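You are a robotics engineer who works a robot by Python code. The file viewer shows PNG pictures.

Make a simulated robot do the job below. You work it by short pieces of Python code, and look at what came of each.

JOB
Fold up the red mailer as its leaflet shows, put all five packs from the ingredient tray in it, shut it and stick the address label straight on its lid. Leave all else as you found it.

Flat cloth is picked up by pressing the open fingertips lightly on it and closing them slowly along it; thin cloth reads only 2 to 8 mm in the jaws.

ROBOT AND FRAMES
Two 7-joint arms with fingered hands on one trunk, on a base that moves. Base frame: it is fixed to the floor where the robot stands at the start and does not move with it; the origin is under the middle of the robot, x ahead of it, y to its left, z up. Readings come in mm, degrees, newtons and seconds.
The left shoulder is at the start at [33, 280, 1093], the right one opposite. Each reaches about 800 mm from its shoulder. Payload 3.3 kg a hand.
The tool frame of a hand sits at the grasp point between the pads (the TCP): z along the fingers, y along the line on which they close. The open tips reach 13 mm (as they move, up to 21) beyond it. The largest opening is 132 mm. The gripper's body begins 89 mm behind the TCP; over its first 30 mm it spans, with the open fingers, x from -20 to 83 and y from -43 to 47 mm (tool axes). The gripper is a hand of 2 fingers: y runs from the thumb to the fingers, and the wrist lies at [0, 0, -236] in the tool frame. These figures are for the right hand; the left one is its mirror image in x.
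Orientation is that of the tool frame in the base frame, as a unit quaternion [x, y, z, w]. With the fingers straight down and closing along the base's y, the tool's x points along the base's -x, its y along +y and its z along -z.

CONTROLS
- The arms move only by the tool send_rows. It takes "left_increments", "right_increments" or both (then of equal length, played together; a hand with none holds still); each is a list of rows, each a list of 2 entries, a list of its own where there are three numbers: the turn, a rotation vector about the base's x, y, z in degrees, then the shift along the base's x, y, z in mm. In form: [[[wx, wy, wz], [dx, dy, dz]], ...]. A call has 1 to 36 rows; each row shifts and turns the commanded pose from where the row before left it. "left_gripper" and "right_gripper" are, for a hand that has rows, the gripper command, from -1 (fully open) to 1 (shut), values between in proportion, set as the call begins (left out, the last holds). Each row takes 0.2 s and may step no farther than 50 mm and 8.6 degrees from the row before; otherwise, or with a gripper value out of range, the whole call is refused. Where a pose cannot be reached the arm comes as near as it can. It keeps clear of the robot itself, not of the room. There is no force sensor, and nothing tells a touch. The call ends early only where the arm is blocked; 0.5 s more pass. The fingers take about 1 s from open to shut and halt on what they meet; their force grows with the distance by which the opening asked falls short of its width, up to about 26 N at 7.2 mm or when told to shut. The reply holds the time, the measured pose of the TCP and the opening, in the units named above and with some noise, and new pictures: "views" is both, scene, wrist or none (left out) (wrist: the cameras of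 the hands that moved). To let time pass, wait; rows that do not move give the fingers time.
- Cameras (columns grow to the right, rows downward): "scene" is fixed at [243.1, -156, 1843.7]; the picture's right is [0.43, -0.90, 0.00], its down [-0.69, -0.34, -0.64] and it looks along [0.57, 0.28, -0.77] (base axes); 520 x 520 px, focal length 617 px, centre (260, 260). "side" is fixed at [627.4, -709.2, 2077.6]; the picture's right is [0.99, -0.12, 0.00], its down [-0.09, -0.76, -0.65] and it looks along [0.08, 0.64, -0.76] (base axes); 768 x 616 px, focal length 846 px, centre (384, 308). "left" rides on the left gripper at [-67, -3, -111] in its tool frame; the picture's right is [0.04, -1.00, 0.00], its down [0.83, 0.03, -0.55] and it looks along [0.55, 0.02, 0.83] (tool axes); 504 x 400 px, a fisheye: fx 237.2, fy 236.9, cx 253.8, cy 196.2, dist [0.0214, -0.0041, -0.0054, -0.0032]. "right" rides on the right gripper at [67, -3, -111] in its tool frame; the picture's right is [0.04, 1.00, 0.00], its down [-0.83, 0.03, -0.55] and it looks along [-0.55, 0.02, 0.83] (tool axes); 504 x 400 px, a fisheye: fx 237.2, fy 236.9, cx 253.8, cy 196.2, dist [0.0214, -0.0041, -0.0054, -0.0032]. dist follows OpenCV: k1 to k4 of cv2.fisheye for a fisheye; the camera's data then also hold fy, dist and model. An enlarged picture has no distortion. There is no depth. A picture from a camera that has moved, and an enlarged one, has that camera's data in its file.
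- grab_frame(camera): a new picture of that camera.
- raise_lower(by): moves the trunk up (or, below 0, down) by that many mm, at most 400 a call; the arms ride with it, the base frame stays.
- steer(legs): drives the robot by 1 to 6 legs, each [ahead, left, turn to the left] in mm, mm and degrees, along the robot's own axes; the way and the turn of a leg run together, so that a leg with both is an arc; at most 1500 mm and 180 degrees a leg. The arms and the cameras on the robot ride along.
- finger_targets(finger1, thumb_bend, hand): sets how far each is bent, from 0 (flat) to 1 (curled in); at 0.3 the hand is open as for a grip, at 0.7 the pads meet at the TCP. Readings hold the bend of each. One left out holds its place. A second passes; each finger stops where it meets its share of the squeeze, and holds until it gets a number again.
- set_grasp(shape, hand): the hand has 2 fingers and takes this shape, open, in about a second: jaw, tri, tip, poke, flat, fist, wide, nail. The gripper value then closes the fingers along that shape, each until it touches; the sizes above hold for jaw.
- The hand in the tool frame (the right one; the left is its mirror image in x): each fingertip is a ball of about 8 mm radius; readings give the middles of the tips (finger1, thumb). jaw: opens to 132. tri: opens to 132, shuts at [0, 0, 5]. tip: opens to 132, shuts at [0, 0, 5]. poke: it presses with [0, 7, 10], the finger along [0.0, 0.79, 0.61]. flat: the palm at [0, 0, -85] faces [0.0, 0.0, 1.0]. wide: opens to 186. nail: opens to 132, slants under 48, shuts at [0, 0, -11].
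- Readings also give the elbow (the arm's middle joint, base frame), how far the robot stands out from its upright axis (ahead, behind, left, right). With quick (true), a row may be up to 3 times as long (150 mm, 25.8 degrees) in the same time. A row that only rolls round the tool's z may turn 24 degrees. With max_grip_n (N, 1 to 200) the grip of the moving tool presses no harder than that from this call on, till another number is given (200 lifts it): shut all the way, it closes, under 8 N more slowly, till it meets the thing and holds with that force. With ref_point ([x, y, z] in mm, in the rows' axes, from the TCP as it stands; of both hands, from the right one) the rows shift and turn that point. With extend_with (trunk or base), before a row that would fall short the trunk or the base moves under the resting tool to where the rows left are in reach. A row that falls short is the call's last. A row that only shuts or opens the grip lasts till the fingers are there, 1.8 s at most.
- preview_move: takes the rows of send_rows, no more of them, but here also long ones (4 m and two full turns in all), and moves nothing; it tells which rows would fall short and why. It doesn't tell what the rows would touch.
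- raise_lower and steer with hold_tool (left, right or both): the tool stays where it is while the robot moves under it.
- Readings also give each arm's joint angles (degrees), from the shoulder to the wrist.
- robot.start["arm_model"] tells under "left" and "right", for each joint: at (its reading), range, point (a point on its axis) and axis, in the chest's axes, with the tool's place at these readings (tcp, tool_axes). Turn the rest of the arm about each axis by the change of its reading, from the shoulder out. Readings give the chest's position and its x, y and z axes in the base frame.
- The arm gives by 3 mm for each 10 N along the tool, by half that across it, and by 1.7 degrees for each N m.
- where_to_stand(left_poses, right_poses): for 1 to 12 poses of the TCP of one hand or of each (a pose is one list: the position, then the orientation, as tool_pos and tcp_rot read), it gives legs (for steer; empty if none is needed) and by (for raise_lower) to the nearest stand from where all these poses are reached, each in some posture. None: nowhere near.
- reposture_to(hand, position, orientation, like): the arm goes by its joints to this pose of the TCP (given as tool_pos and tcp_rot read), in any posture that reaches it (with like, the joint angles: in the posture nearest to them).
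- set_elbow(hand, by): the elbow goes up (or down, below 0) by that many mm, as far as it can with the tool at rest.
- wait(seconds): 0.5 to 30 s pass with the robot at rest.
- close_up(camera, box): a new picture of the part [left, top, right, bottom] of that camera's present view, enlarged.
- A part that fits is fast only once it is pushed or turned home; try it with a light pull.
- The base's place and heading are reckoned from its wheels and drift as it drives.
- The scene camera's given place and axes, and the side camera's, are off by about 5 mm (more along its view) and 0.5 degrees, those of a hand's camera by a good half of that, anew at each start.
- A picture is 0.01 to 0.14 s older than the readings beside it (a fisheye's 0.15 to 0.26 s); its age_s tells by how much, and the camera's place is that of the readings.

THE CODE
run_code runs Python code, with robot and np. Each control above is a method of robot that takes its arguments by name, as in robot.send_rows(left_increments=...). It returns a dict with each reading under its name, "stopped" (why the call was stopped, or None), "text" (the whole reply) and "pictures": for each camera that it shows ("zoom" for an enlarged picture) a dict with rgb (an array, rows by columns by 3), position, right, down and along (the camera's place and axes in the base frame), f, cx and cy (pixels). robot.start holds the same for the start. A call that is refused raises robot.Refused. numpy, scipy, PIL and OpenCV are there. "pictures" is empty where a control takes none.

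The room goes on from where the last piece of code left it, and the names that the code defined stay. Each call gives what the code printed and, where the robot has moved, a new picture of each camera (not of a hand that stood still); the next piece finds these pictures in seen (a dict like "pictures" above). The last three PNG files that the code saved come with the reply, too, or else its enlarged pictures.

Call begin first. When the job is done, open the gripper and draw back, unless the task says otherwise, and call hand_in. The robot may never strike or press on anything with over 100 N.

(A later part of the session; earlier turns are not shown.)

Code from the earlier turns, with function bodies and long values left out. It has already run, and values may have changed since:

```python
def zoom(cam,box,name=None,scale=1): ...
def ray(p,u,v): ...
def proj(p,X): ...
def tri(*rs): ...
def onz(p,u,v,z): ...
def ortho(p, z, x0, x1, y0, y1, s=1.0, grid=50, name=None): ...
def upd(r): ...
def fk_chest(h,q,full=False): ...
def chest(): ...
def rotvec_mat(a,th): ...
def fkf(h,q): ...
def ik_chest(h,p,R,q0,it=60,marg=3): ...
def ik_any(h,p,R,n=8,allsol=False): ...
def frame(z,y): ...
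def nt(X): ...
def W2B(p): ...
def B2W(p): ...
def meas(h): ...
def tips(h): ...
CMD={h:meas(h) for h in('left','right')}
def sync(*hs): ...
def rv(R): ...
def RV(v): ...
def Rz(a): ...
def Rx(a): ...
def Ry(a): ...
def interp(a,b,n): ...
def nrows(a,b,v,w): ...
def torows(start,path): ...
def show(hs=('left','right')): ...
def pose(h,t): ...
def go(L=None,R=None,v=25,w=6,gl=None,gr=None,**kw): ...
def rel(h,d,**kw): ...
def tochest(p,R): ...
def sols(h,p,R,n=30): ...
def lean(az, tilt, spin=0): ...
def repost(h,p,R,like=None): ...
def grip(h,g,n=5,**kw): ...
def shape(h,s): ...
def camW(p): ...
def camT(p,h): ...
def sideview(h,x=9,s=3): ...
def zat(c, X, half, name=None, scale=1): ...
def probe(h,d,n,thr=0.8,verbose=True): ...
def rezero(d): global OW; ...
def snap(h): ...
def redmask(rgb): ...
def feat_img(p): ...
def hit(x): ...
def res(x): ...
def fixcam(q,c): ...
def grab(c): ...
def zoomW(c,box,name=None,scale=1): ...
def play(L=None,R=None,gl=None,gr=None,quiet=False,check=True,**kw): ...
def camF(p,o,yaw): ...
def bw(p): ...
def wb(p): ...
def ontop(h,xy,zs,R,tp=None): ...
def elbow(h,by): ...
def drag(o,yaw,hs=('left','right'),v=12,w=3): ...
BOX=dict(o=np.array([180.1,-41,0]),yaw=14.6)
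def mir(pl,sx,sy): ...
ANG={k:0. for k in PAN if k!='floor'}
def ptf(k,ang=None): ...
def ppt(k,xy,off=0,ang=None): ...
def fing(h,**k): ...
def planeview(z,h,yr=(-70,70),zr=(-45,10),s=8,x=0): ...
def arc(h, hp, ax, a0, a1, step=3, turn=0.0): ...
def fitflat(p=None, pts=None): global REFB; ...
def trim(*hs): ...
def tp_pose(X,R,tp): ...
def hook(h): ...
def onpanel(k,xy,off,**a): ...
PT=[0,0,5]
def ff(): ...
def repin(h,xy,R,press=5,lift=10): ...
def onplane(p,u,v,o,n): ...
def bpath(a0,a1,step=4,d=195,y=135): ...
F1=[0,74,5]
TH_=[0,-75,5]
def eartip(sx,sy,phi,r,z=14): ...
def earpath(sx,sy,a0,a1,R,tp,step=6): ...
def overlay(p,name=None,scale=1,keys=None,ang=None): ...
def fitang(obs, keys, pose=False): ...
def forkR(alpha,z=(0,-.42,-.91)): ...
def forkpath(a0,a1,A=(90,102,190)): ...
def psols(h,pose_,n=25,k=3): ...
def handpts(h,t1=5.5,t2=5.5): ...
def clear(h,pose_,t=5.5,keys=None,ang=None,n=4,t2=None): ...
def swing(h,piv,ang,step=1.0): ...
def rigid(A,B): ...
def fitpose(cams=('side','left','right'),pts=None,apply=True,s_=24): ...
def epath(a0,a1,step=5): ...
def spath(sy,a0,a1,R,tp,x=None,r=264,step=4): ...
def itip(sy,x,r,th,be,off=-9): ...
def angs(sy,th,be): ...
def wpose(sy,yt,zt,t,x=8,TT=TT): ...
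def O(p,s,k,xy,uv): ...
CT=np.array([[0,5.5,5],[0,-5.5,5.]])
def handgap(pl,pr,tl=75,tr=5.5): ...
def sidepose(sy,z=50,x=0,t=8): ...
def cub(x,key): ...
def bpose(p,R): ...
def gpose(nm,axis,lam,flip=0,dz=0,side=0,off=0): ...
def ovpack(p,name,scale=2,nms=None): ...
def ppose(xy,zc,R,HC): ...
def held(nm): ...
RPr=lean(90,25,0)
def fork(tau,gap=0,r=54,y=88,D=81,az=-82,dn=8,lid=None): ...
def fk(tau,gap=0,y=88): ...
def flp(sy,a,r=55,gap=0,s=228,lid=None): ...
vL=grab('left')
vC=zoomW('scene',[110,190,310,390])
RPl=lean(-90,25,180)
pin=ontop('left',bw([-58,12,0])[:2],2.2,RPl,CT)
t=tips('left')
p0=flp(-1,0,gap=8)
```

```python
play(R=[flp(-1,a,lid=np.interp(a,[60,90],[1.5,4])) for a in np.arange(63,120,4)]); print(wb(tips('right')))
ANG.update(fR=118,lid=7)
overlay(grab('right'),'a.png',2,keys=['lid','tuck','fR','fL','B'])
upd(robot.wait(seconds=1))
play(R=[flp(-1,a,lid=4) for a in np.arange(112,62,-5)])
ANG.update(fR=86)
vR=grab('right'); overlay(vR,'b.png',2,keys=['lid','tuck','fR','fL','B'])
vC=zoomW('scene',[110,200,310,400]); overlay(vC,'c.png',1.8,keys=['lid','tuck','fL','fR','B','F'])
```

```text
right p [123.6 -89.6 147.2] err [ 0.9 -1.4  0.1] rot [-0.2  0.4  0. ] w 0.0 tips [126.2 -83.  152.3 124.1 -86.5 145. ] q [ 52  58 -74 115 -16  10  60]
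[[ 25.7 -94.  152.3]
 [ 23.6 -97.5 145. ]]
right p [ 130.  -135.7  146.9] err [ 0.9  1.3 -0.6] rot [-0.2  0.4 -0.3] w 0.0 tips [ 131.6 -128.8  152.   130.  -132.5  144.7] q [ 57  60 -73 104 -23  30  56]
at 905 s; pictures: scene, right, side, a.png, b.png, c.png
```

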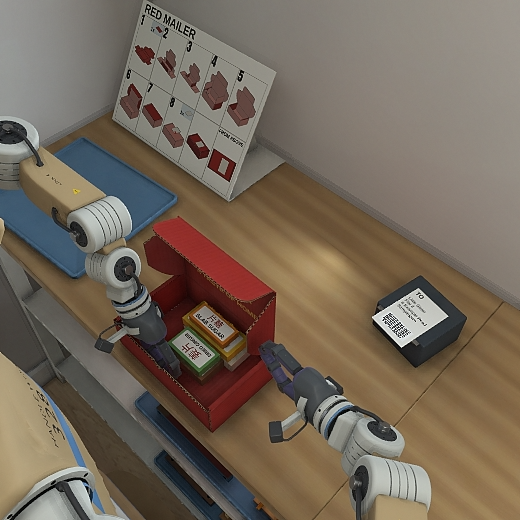

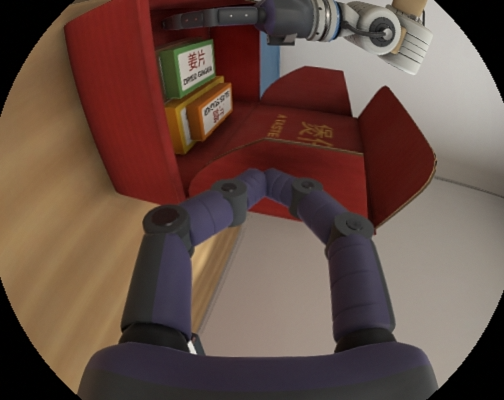

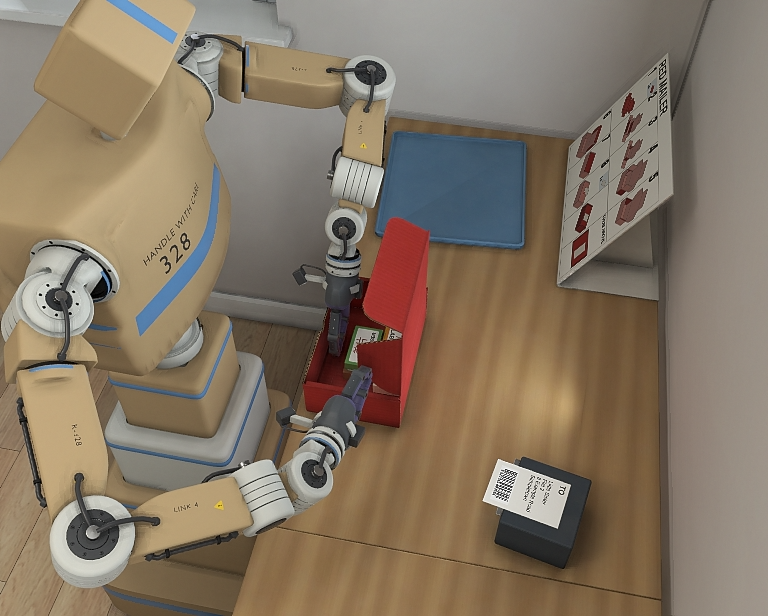

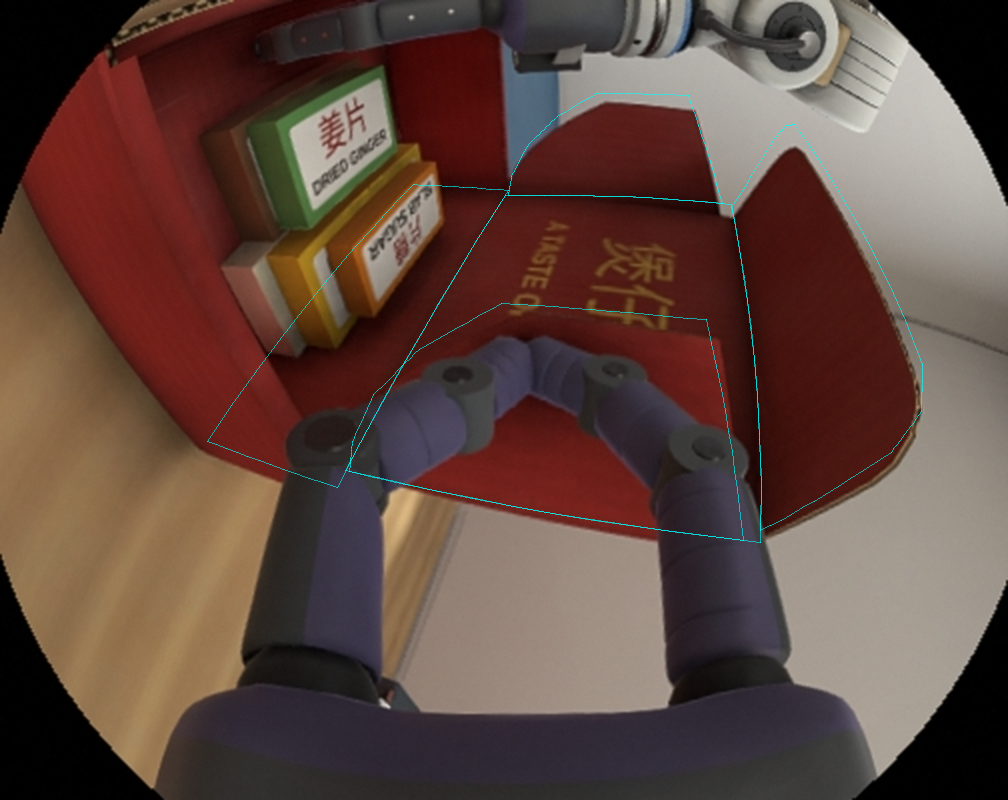

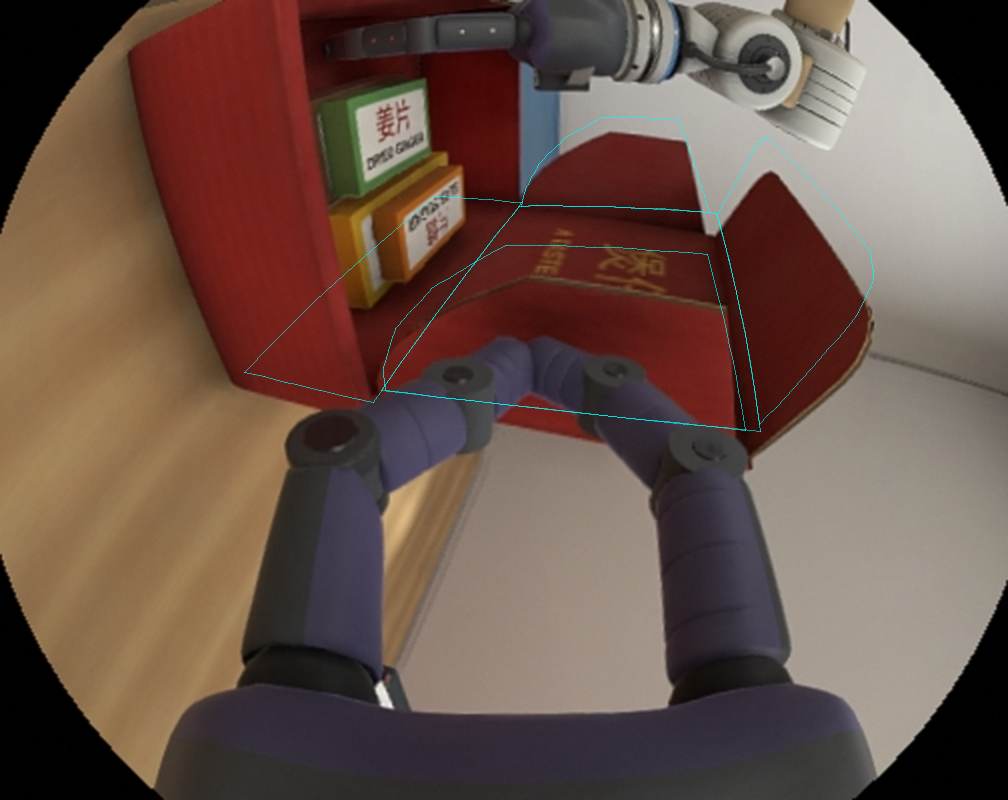

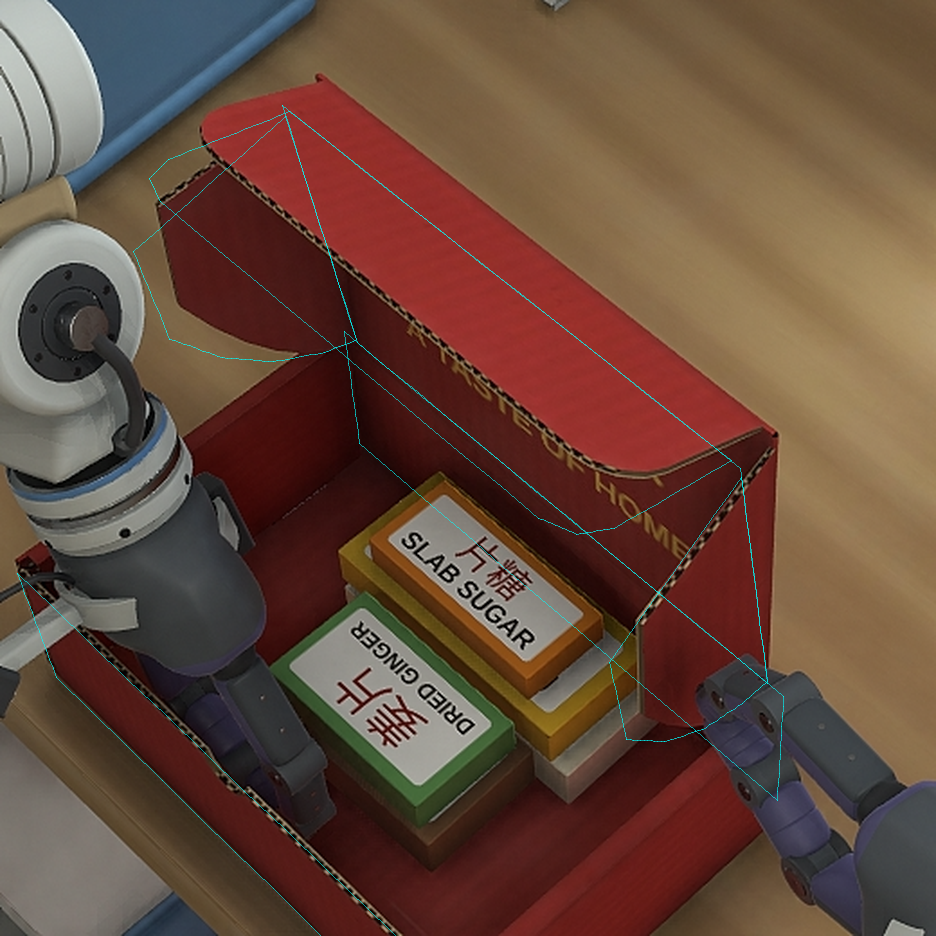

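```python
fitang([O(vC,1.8,'fL',(280,182),(157,205)),O(vC,1.8,'fL',(223,182),(178,306)),O(vC,1.8,'fR',(280,-182),(638,622)),O(vC,1.8,'lid',(310,113),(320,77)),O(vC,1.8,'lid',(310,-113),(775,434)),O(vC,1.8,'tuck',(382,-92),(575,460)),O(vC,1.8,'tuck',(382,92),(212,153)),O(vR,2,'fR',(280,-182),(727,308)),O(vR,2,'fR',(223,-182),(529,278)),O(vR,2,'fL',(280,182),(686,141))],['lid','tuck','fL','fR'])
overlay(vC,'c.png',1.8,keys=['lid','tuck','fL','fR','B','F'])
```

```text
{'lid': np.float64(0.3), 'tuck': np.float64(66.4), 'fL': np.float64(75.1), 'fR': np.float64(85.1)} [100.5  11.    0. ] 0 res [0.7 0.5 1.6 0.3 1.3 3.5 2.3 0.5 1.9 1.9]
at 905 s; pictures: c.png
```

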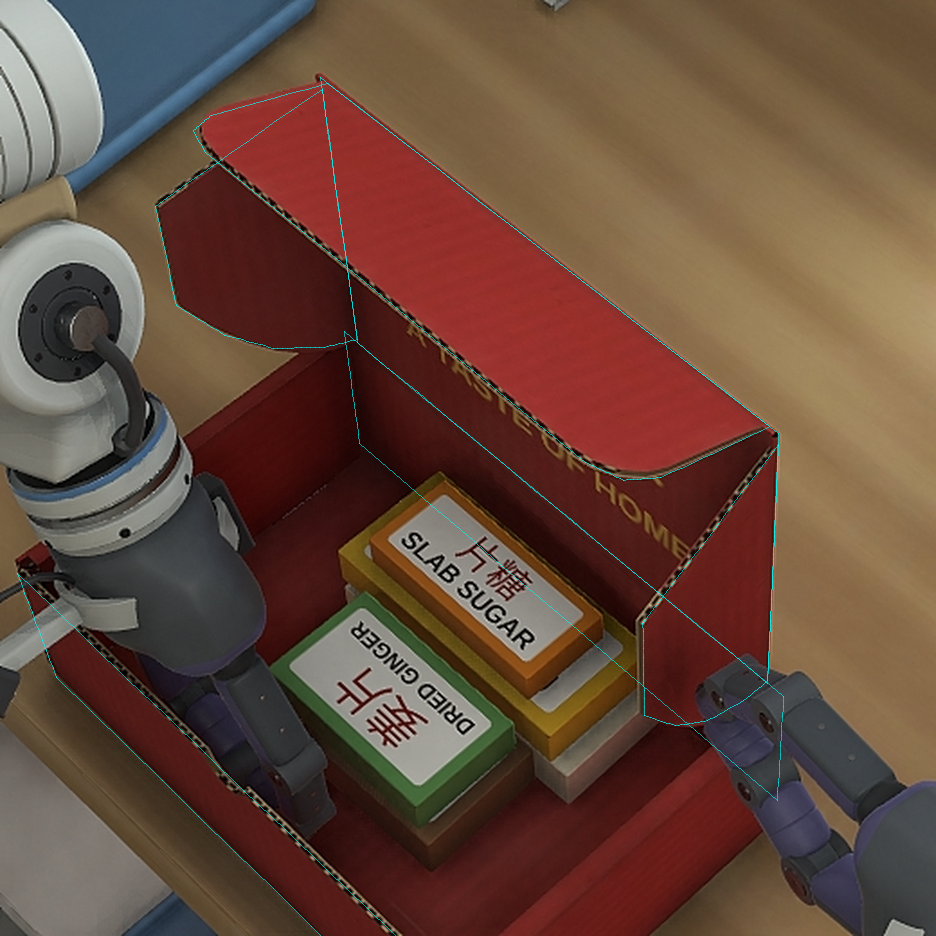

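```python
def lidp(lam,gap=0,bg=None):
    s=np.interp(lam,[0,45,70,90],[141,122,116,100]); y1=np.interp(lam,[0,45],[-72,-62])
    bg=np.interp(lam,[0,35,48,72,80],[5,5,0,0,3]) if bg is None else bg
    A=onpanel('lid',(156+s,y1),-9.1-gap,lid=lam)
    az=np.interp(lam,[0,30,60],[92,96,98]); t=np.interp(lam,[0,30,60,90],[80,74,62,45])
    R0=Rz(BOX['yaw'])@lean(az,t,az-90); best=None
    for psi in np.arange(-15,100,0.2):
        R=R0@Rz(-psi); B=wb(A-R@np.array([0,148.6,0])); e=abs(B[0]-(89.8+bg+gap))
        if best is None or e<best[0]: best=(e,R)
    return tp_pose(A,best[1],[0,74.3,5])
for lam in (0,12,30,45,52,60,68,80,90):
    p=lidp(lam); a=dict(ANG,lid=lam,fR=88,fL=88,tuck=66 if lam<55 else 101 if lam<75 else 88)
    print(lam,wb(p[0]+p[1]@F1),wb(p[0]+p[1]@TH_),'cam z',(p[0]+p[1]@[70,-3,-113])[2].round(),clear('right',p,75,ang=a))
p0=lidp(0,gap=8)
pth=interp(CMD['right'],(p0[0]+[-40,-120,20],p0[1]),8)+[(p0[0]+[0,-70,0],p0[1]),(p0[0]+[0,-35,0],p0[1]),p0]+[lidp(l) for l in range(0,91,5)]
print(robot.preview_move(right_increments=torows(CMD['right'],pth))['text'])
psols('right',p0)
```

```text
0 [ 91.  -72.1 217.7] [ 95.  -97.8  71. ] cam z 161.0 [(-0.8, 'lid', 'f10'), (1.0, 'fR', 'f11'), (4.1, 'tuck', 'f10'), (4.6, 'B', 'th0')]
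12 [ 62.5 -69.4 211.8] [ 94.9 -98.7  69.4] cam z 150.0 [(-0.4, 'lid', 'f10'), (3.7, 'fR', 'f11'), (4.5, 'B', 'th0'), (4.6, 'sR', 'th1')]
30 [ 25.5 -65.4 193. ] [ 95.3 -95.1  64.7] cam z 129.0 [(0.1, 'lid', 'f1tip'), (4.7, 'sR', 'th1'), (5.0, 'B', 'th0'), (5.5, 'eBR', 'th1')]
45 [  1.8 -62.1 170.3] [ 91.4 -97.4  56.5] cam z 119.0 [(0.2, 'lid', 'f1tip'), (0.6, 'sR', 'th1'), (1.3, 'B', 'th0'), (1.4, 'eBR', 'th1')]
52 [ -7.6 -62.1 158.9] [ 90.1 -98.8  52.6] cam z 114.0 [(-0.5, 'sR', 'th1'), (-0.0, 'B', 'th1'), (-0.0, 'eBR', 'th1'), (0.2, 'lid', 'f1tip')]
60 [-16.5 -62.1 144.8] [ 90.2 -99.2  47.7] cam z 108.0 [(-0.9, 'sR', 'th1'), (-0.0, 'B', 'th1'), (-0.0, 'eBR', 'th1'), (0.2, 'lid', 'f1tip')]
68 [-23.2 -62.1 129.9] [  90.3 -102.5   42.3] cam z 106.0 [(-0.7, 'sR', 'th1'), (0.0, 'B', 'th1'), (0.0, 'eBR', 'th1'), (0.3, 'lid', 'f1tip')]
80 [-23.6 -62.1 105.6] [  93.2 -110.7   27. ] cam z 100.0 [(0.4, 'lid', 'f1tip'), (3.2, 'sR', 'th1'), (3.3, 'B', 'th0'), (3.8, 'eBR', 'th0')]
90 [-19.  -62.1  86.9] [  93.3 -123.4   10.6] cam z 97.0 [(0.5, 'lid', 'f1tip'), (2.9, 'sR', 'th0'), (4.5, 'B', 'thtip'), (4.5, 'eBR', 'thtip')]
every row is in reach
right fingertips at the last pose, as now bent (base frame): [[718.0, 103.0, 914.0], [723.0, 96.0, 911.0]]
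[(57, [70, 34, -89, 64, -21, 57, 51], [-12, -418, 290]), (57, [70, 34, -88, 63, -22, 57, 51], [-12, -418, 289]), (52, [69, 33, -82, 62, -32, 56, 44], [-12, -414, 284])]
at 905 s; pictures: scene, side
```

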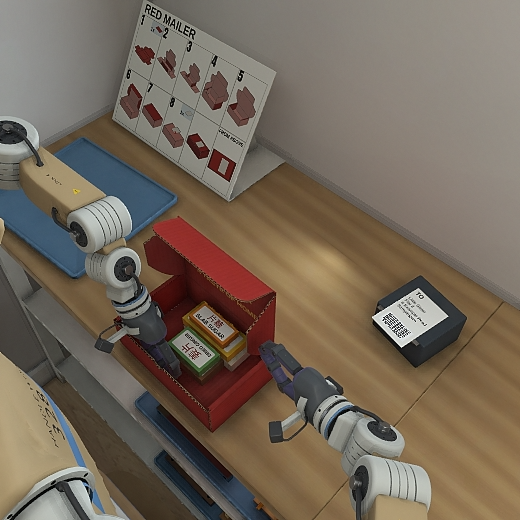

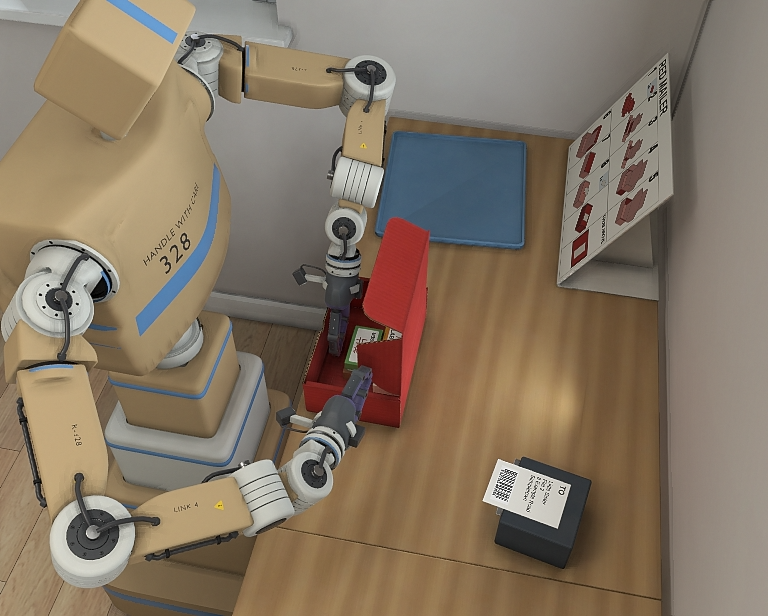

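```python
go(R=CMD['right'][0]+[-5,-70,0],L=CMD['left'][0]+[0,5,60],v=15,quiet=True)
go(L=(np.array([45,75,135.]),RPl),quiet=True)
go(L=(np.array([60,190,145.]),lean(-90,40,180)),quiet=True)
def flL(lam,a=90,gap=0):
    X=onpanel('fL',(156+np.interp(lam,[0,50],[92,106]),113+np.interp(lam,[0,50],[48,36])),-9.3-gap,fL=a,lid=lam)
    return tp_pose(X,Rz(BOX['yaw'])@lean(-84,68,186),PT)
for lam in (0,20,40,52): print(lam,wb(flL(lam)[0]),clear('left',flL(lam),ang=dict(ANG,lid=lam,fL=90)))
go(L=flL(0,75,gap=25),R=(p0[0]+[0,-90,0],p0[1]),gr=-1,v=20)
go(R=p0,L=flL(0,75,gap=3),v=15); print(wb(tips('right')),wb(tips('left')))
overlay(grab('right'),'a.png',2,keys=['lid','tuck','fR','fL','B','sR'])
```

```text
0 [ 33.  126.9 171.4] [(-1.7, 'fL', 'f1tip'), (37.6, 'tuck', 'f11'), (38.9, 'lid', 'f10'), (68.4, 'pL', 'th0')]
20 [  6.9 126.9 156.6] [(-1.7, 'fL', 'f1tip'), (28.4, 'lid', 'f10'), (30.5, 'tuck', 'f11'), (54.1, 'pL', 'th0')]
40 [-15.1 126.9 134.2] [(-1.7, 'fL', 'f1tip'), (17.2, 'lid', 'f11'), (27.3, 'tuck', 'f11'), (33.1, 'pL', 'th0')]
52 [-25.2 126.9 116.8] [(-1.7, 'fL', 'f1tip'), (12.6, 'lid', 'f11'), (17.5, 'pL', 'th0'), (17.5, 'sL', 'th0')]
left p [142.7 172.7 170.1] err [-1.3 -1.5 -1.2] rot [-0.   0.2  0. ] w 0.0 tips [143.5 165.4 175.7 143.2 170.7 167.4] q [ 75  61 -85  98 -30  39  57]
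right p [ 205.7 -167.8  144.1] err [ 4.   1.  -1.6] rot [-0.1  0.1  0.1] w 131.7 tips [ 203.7 -149.9  216.   207.2 -175.6   68.7] q [ 73  40 -91  56 -28  71  42]
left p [136.5 153.7 169.8] err [-1.8  0.8 -1.5] rot [-0.   0.2  0. ] w 0.0 tips [137.2 146.4 175.4 137.  151.7 167.1] q [ 74  60 -84 102 -28  34  60]
right p [203.6 -78.9 145.2] err [ 2.  -0.1 -0.5] rot [-0.2  0.1  0.1] w 131.7 tips [201.6 -60.8 217.  205.1 -86.9  69.9] q [ 69  34 -84  64 -28  56  46]
[[101.1 -71.8 217. ]
 [104.6 -97.9  69.9]] [[ 36.7 135.4 175.4]
 [ 36.5 140.7 167.1]]
at 915 s; pictures: scene, right, left, side, a.png
```

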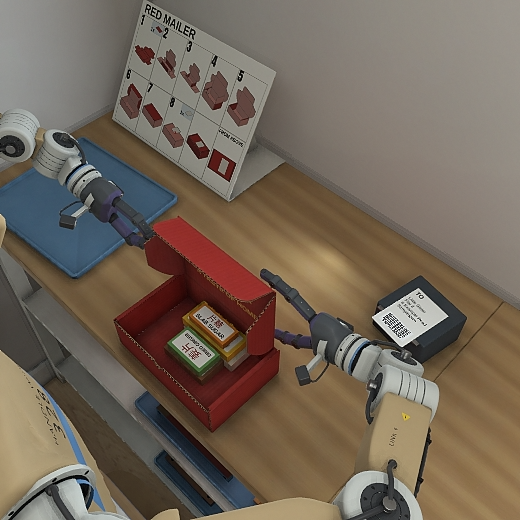

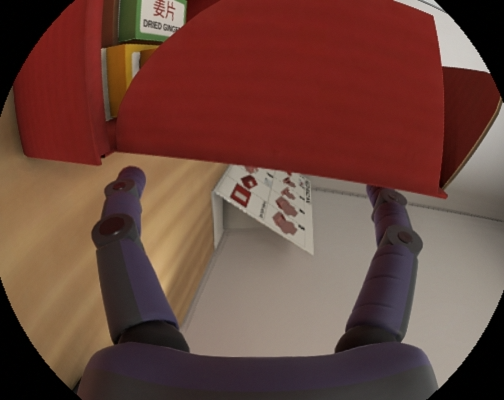

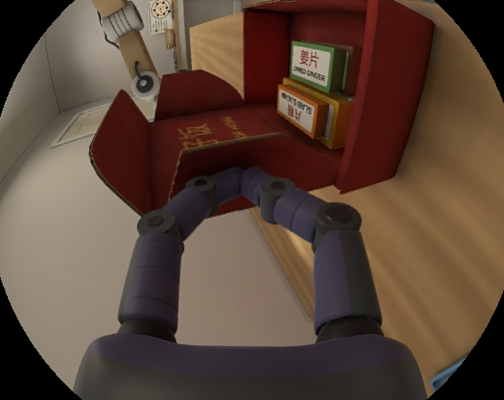

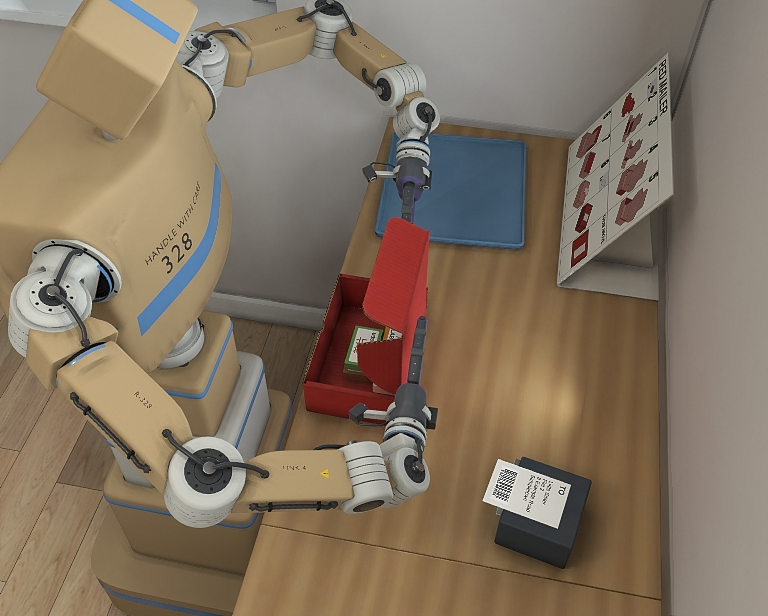

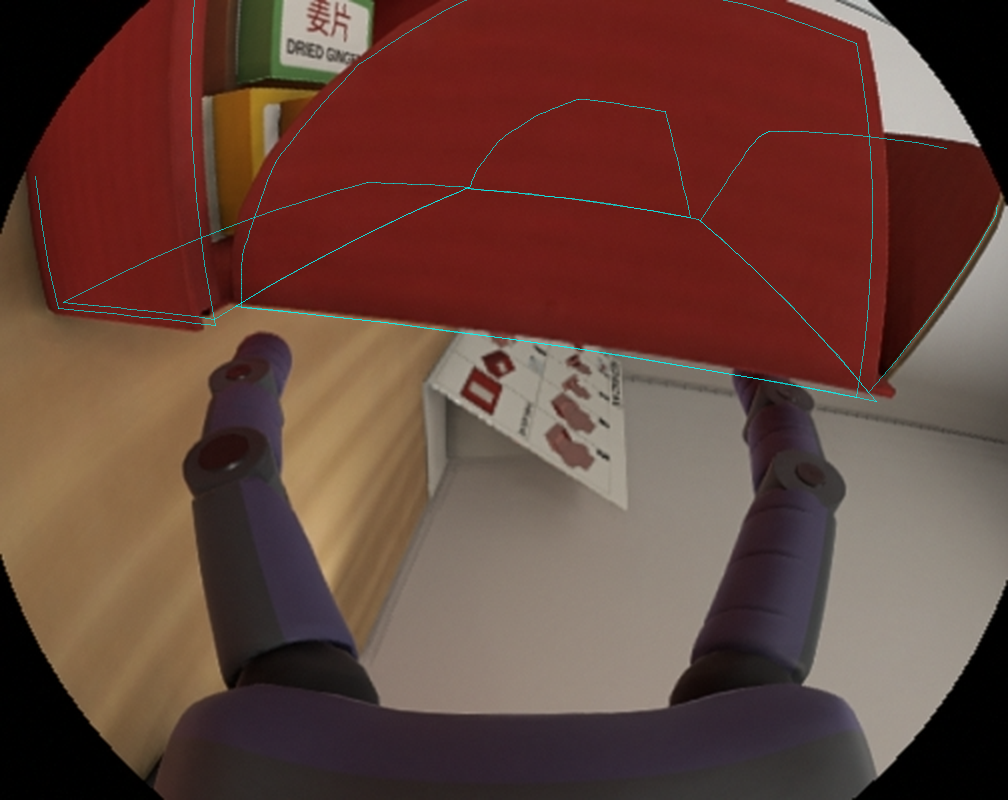

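```python
go(R=lidp(0),L=flL(0,89),v=4,quiet=True)
ls=np.arange(2,25,2)
play(L=[flL(l,89) for l in ls],R=[lidp(l) for l in ls])
ANG.update(lid=24,fL=90)
overlay(grab('right'),'a.png',2,keys=['lid','tuck','fR','fL','B','sR'])
overlay(grab('left'),'b.png',2,keys=['lid','tuck','fR','fL','B','sL'])
overlay(zoomW('scene',[100,220,310,440]),'c.png',1.8,keys=['lid','tuck','fL','fR','B','F'])
```

```text
left p [101.9 139.5 150.1] err [-0.9  0.8 -2.6] rot [-0.   0.2  0. ] w 0.0 tips [102.6 132.2 155.7 102.4 137.5 147.4] q [ 71  63 -87 110 -23  28  60]
right p [167.4 -75.6 135.7] err [ 0.6 -0.1  0.4] rot [0.2 0.4 0.1] w 132.1 tips [138.6 -56.1 201.1 195.7 -85.5  66.1] q [ 72  39 -89  75 -26  51  29]
at 919 s; pictures: scene, right, left, side, a.png, b.png, c.png
```

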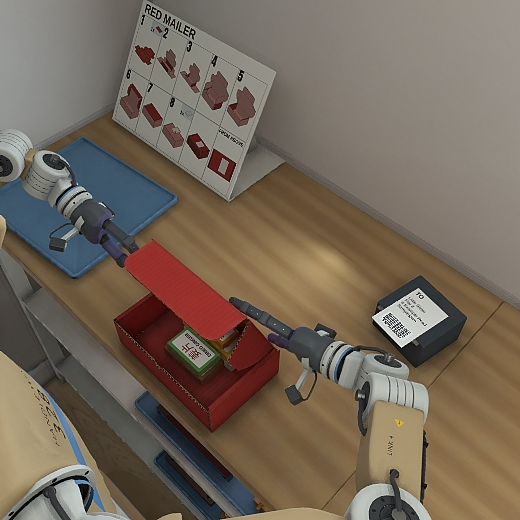

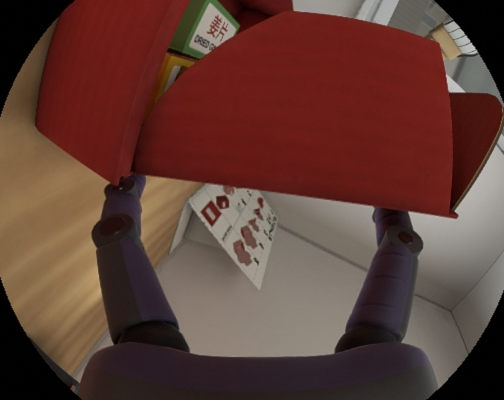

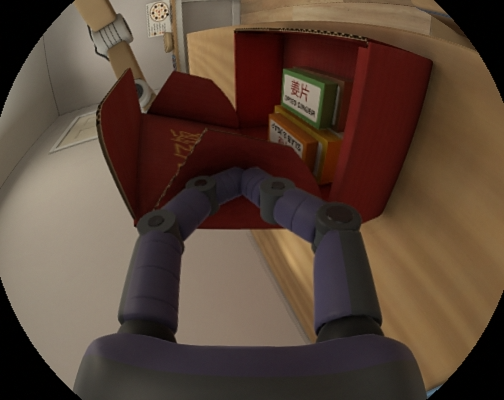

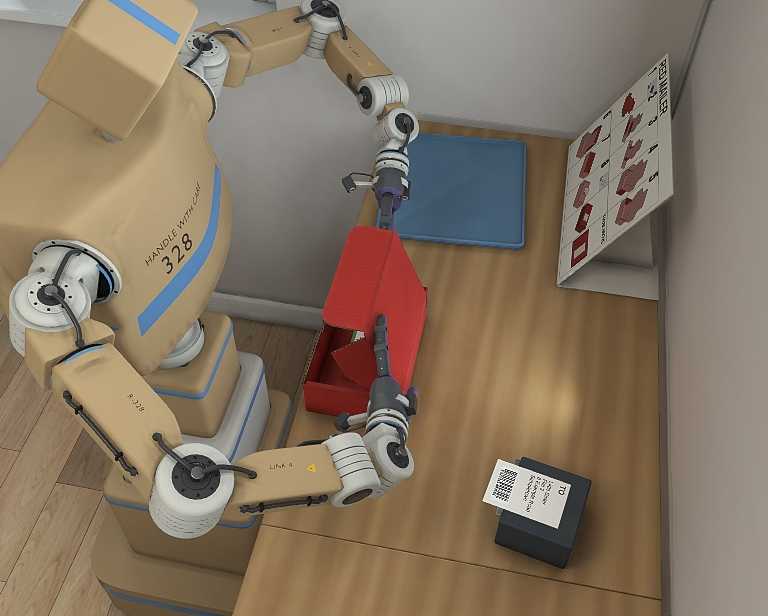

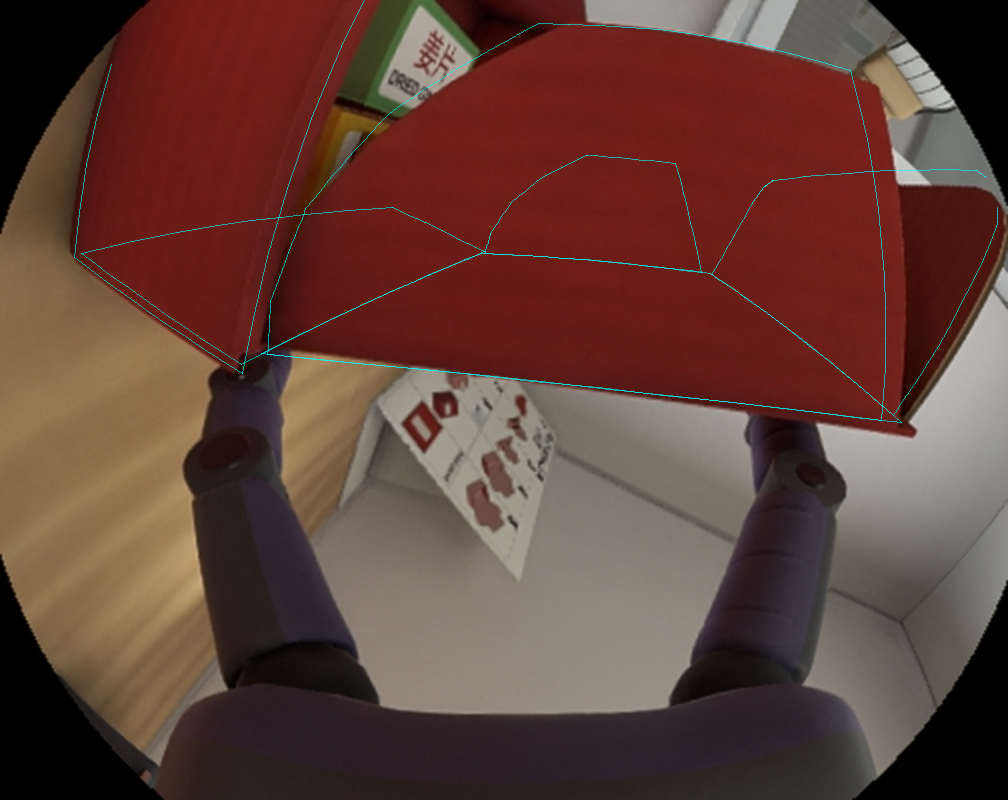

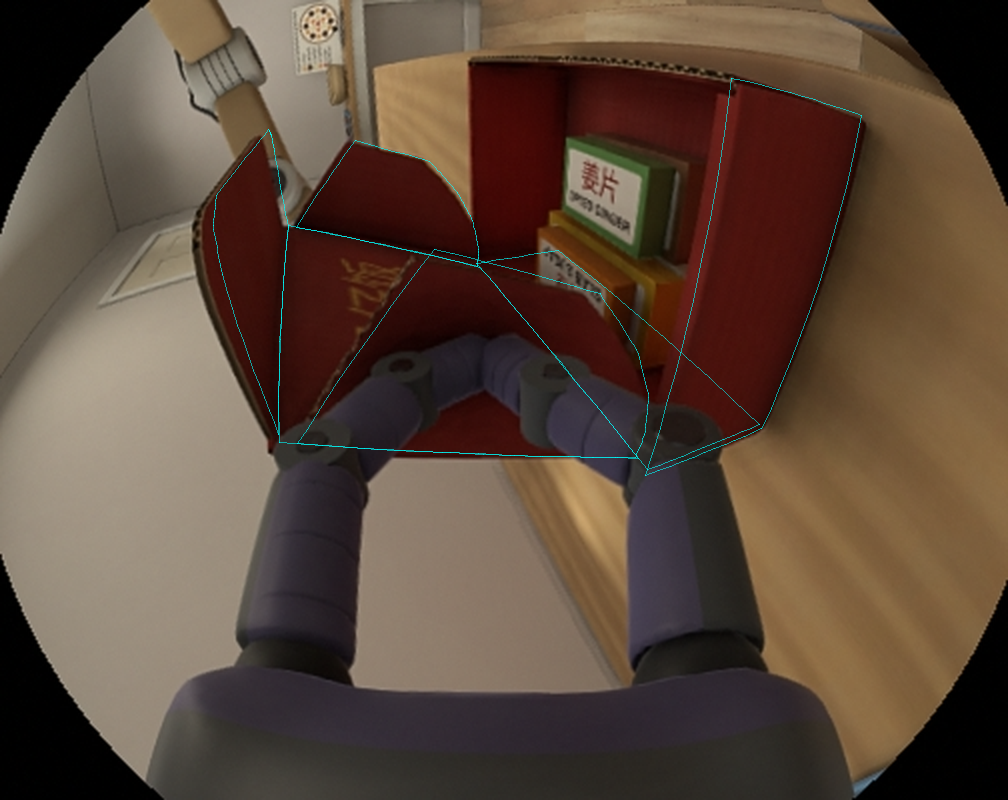

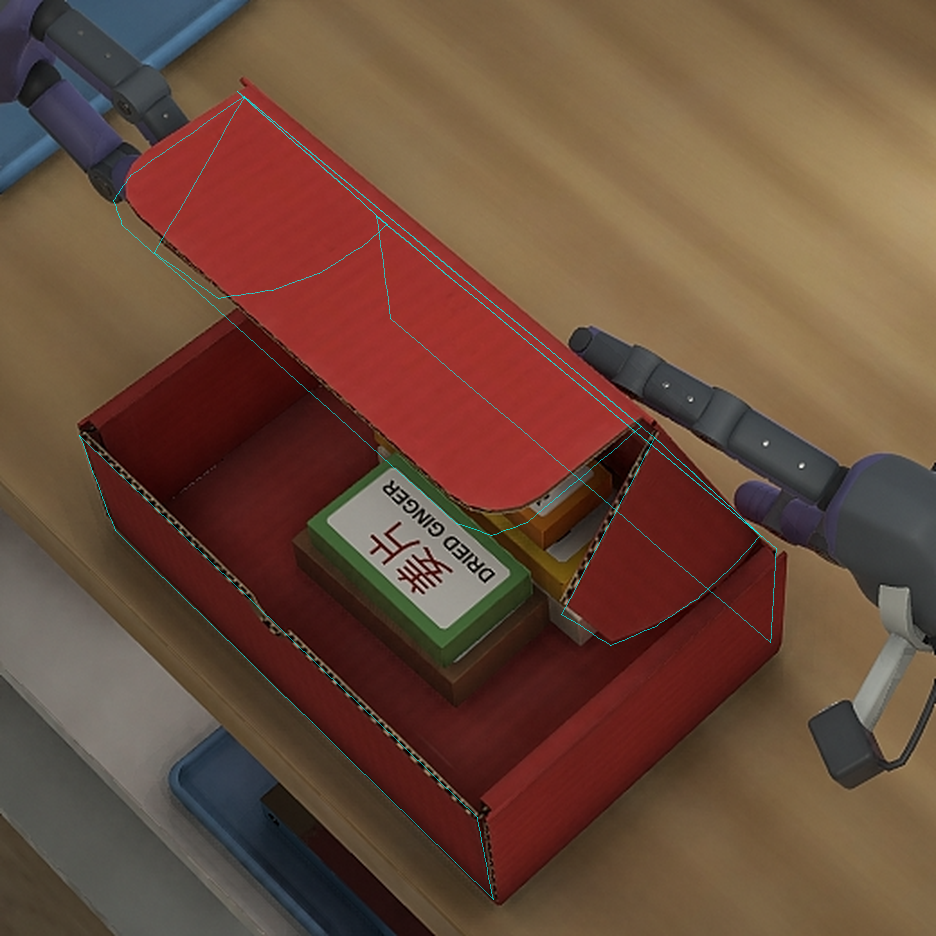

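```python
ls=np.arange(25.5,41,1.5)
play(L=[flL(l,90) for l in ls],R=[lidp(l) for l in ls])
ANG.update(lid=39,fL=90,fR=88,tuck=63)
overlay(grab('right'),'a.png',2,keys=['lid','tuck','fR','fL','B','sR'])
zoomW('side',[300,300,440,440],'b.png',1.2)
overlay(zoomW('scene',[90,230,310,450]),'c.png',1.8,keys=['lid','tuck','fL','fR','B','F'])
```

```text
left p [ 84.9 135.8 132.8] err [-0.1 -2.1 -0.7] rot [-0.   0.2  0. ] w 0.0 tips [ 85.7 128.5 138.4  85.4 133.8 130.1] q [ 68  64 -88 112 -21  26  57]
right p [153.1 -75.2 122.8] err [ 1.7 -1.7  2. ] rot [0.  0.4 0.1] w 132.1 tips [110.3 -53.8 181.  194.9 -87.2  60.7] q [ 76  39 -95  79 -26  47  19]
at 922 s; pictures: scene, right, left, side, a.png, b.png, c.png
```

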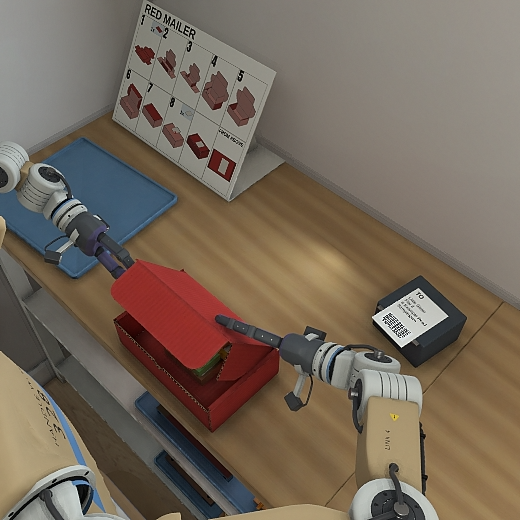

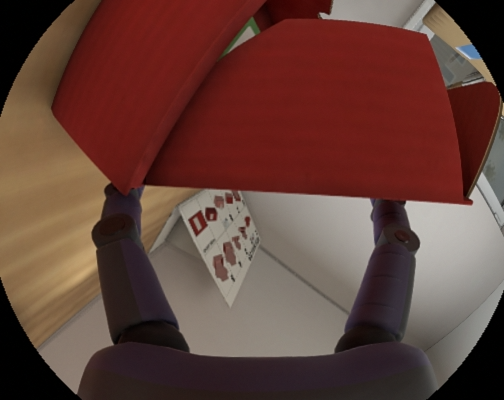

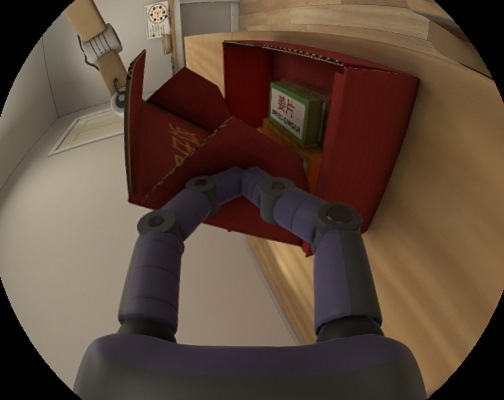

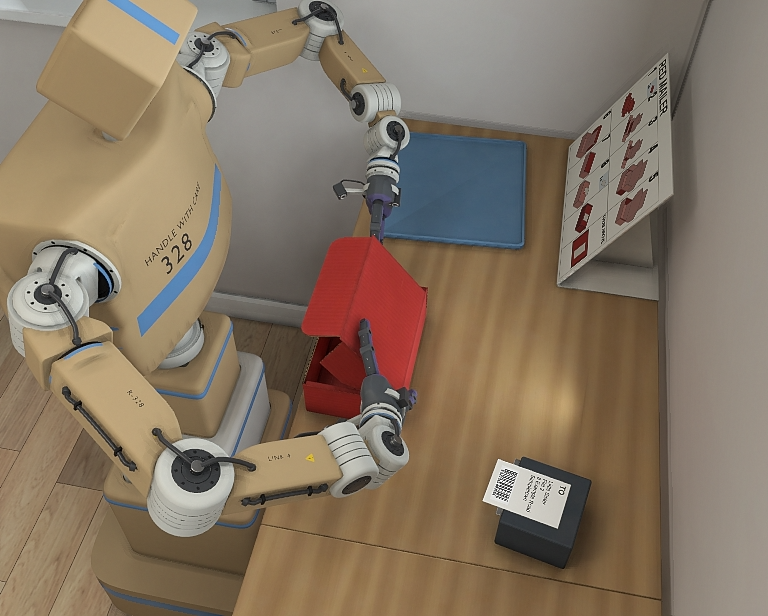

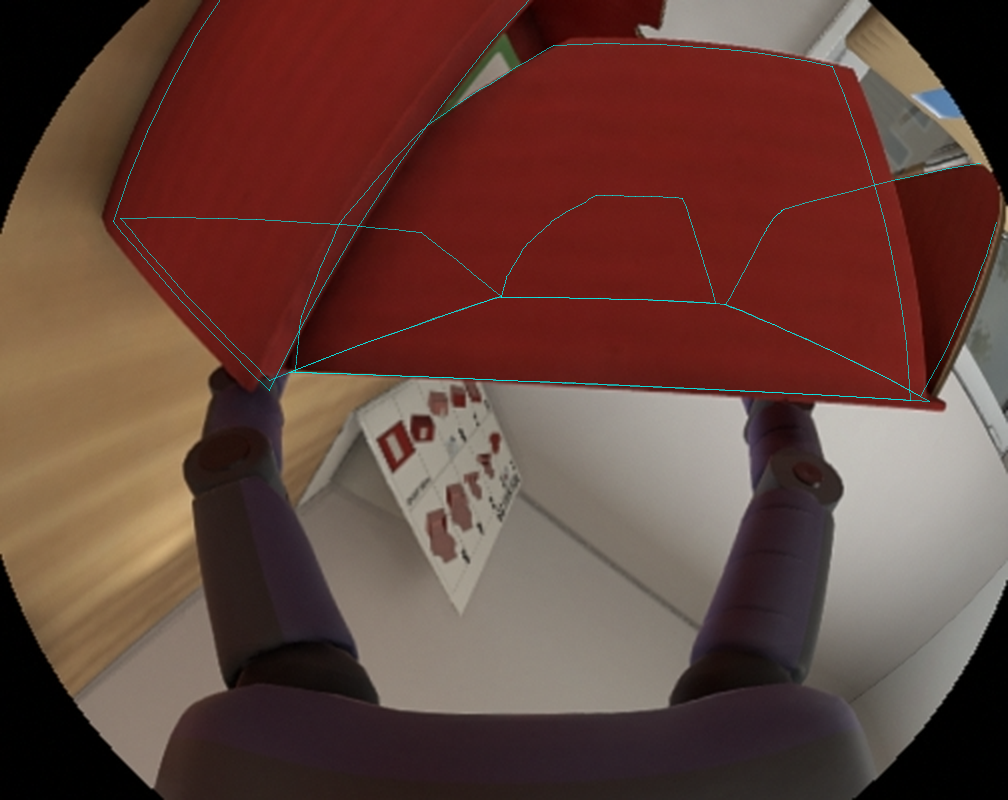

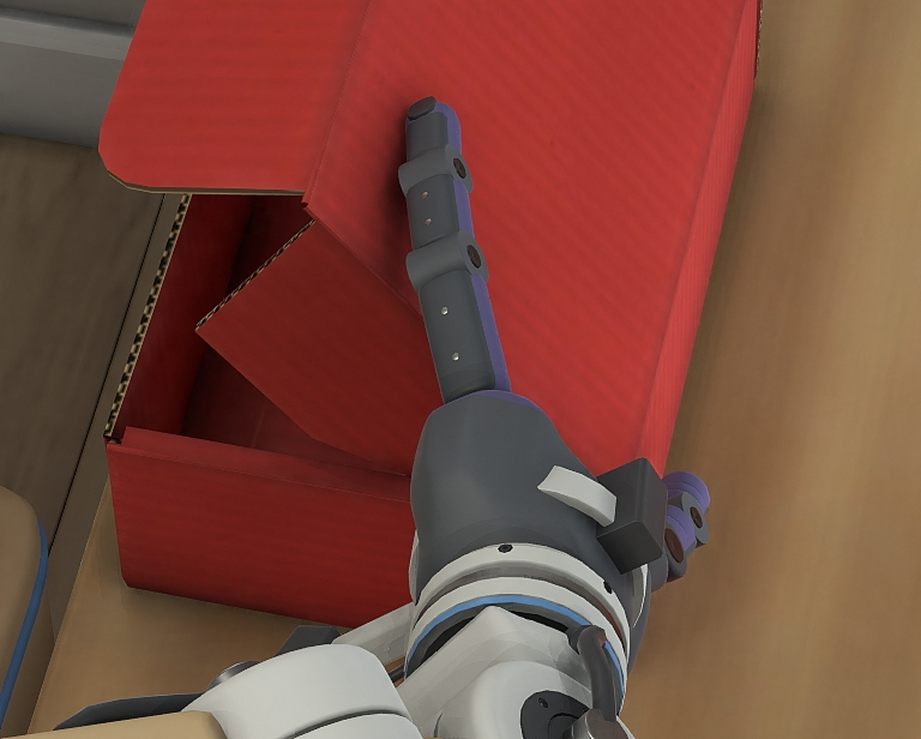

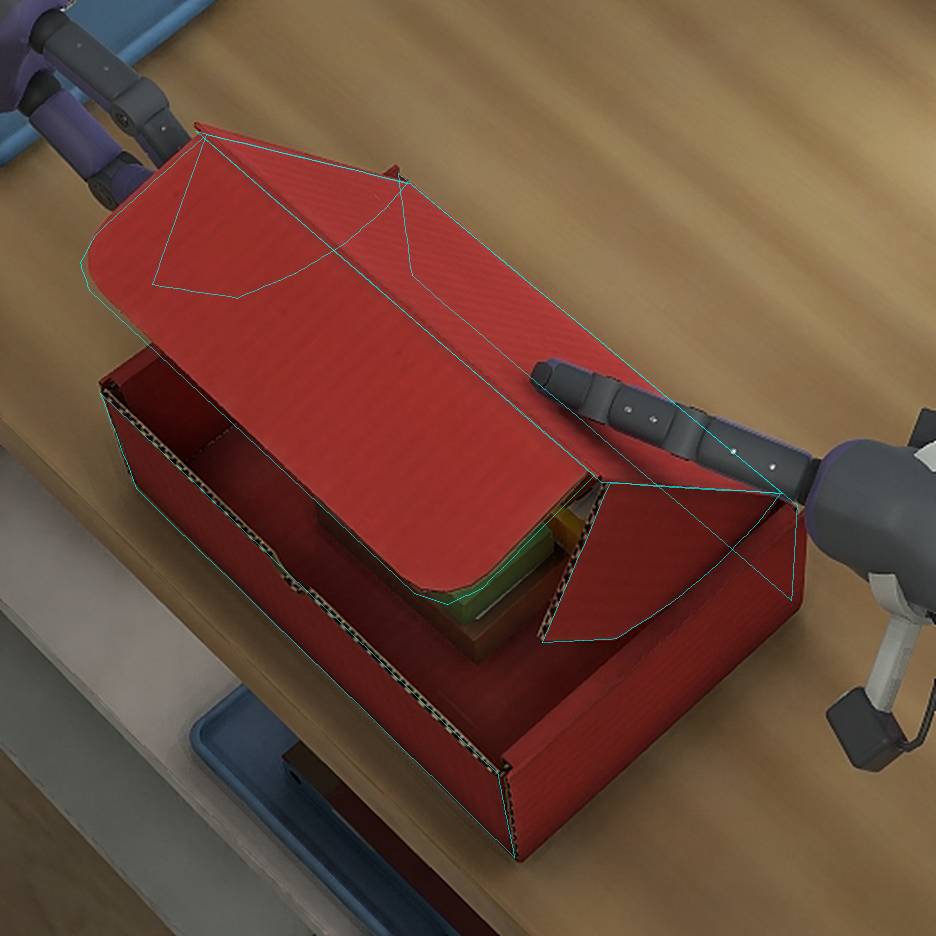

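```python
ls=np.arange(42,54.1,1.5)
play(L=[flL(l,90) for l in ls],R=[lidp(l) for l in ls])
go(L=CMD['left'][0]+[-10,45,10],v=12)
ANG.update(lid=53,fL=88,fR=88,tuck=63)
vR=grab('right');overlay(vR,'a.png',2,keys=['lid','tuck','fR','fL','B','sR'])
vL=grab('left');overlay(vL,'b.png',2,keys=['lid','tuck','fL','F','sL'])
vC=zoomW('scene',[90,230,310,450]);overlay(vC,'c.png',1.8,keys=['lid','tuck','fL','fR','B','F'])
```

```text
left p [ 73.9 137.  112.8] err [-0.1 -0.9 -0.3] rot [-0.   0.2  0. ] w 0.0 tips [ 74.7 129.8 118.4  74.4 135.  110.1] q [ 64  64 -89 113 -20  25  54]
right p [141.5 -72.7 106.6] err [0.7 1.1 0.5] rot [0.1 0.2 0.1] w 130.6 tips [ 91.7 -49.7 156.4 190.8 -87.6  52.3] q [ 79  39 -98  83 -27  42  12]
left p [ 63.3 183.2 123.3] err [-0.8  0.3  0.2] rot [-0.   0.2  0. ] w 0.0 tips [ 64.1 175.9 128.9  63.8 181.2 120.6] q [ 65  72 -88 113 -22  33  52]
at 925 s; pictures: scene, right, left, side, a.png, b.png, c.png
```

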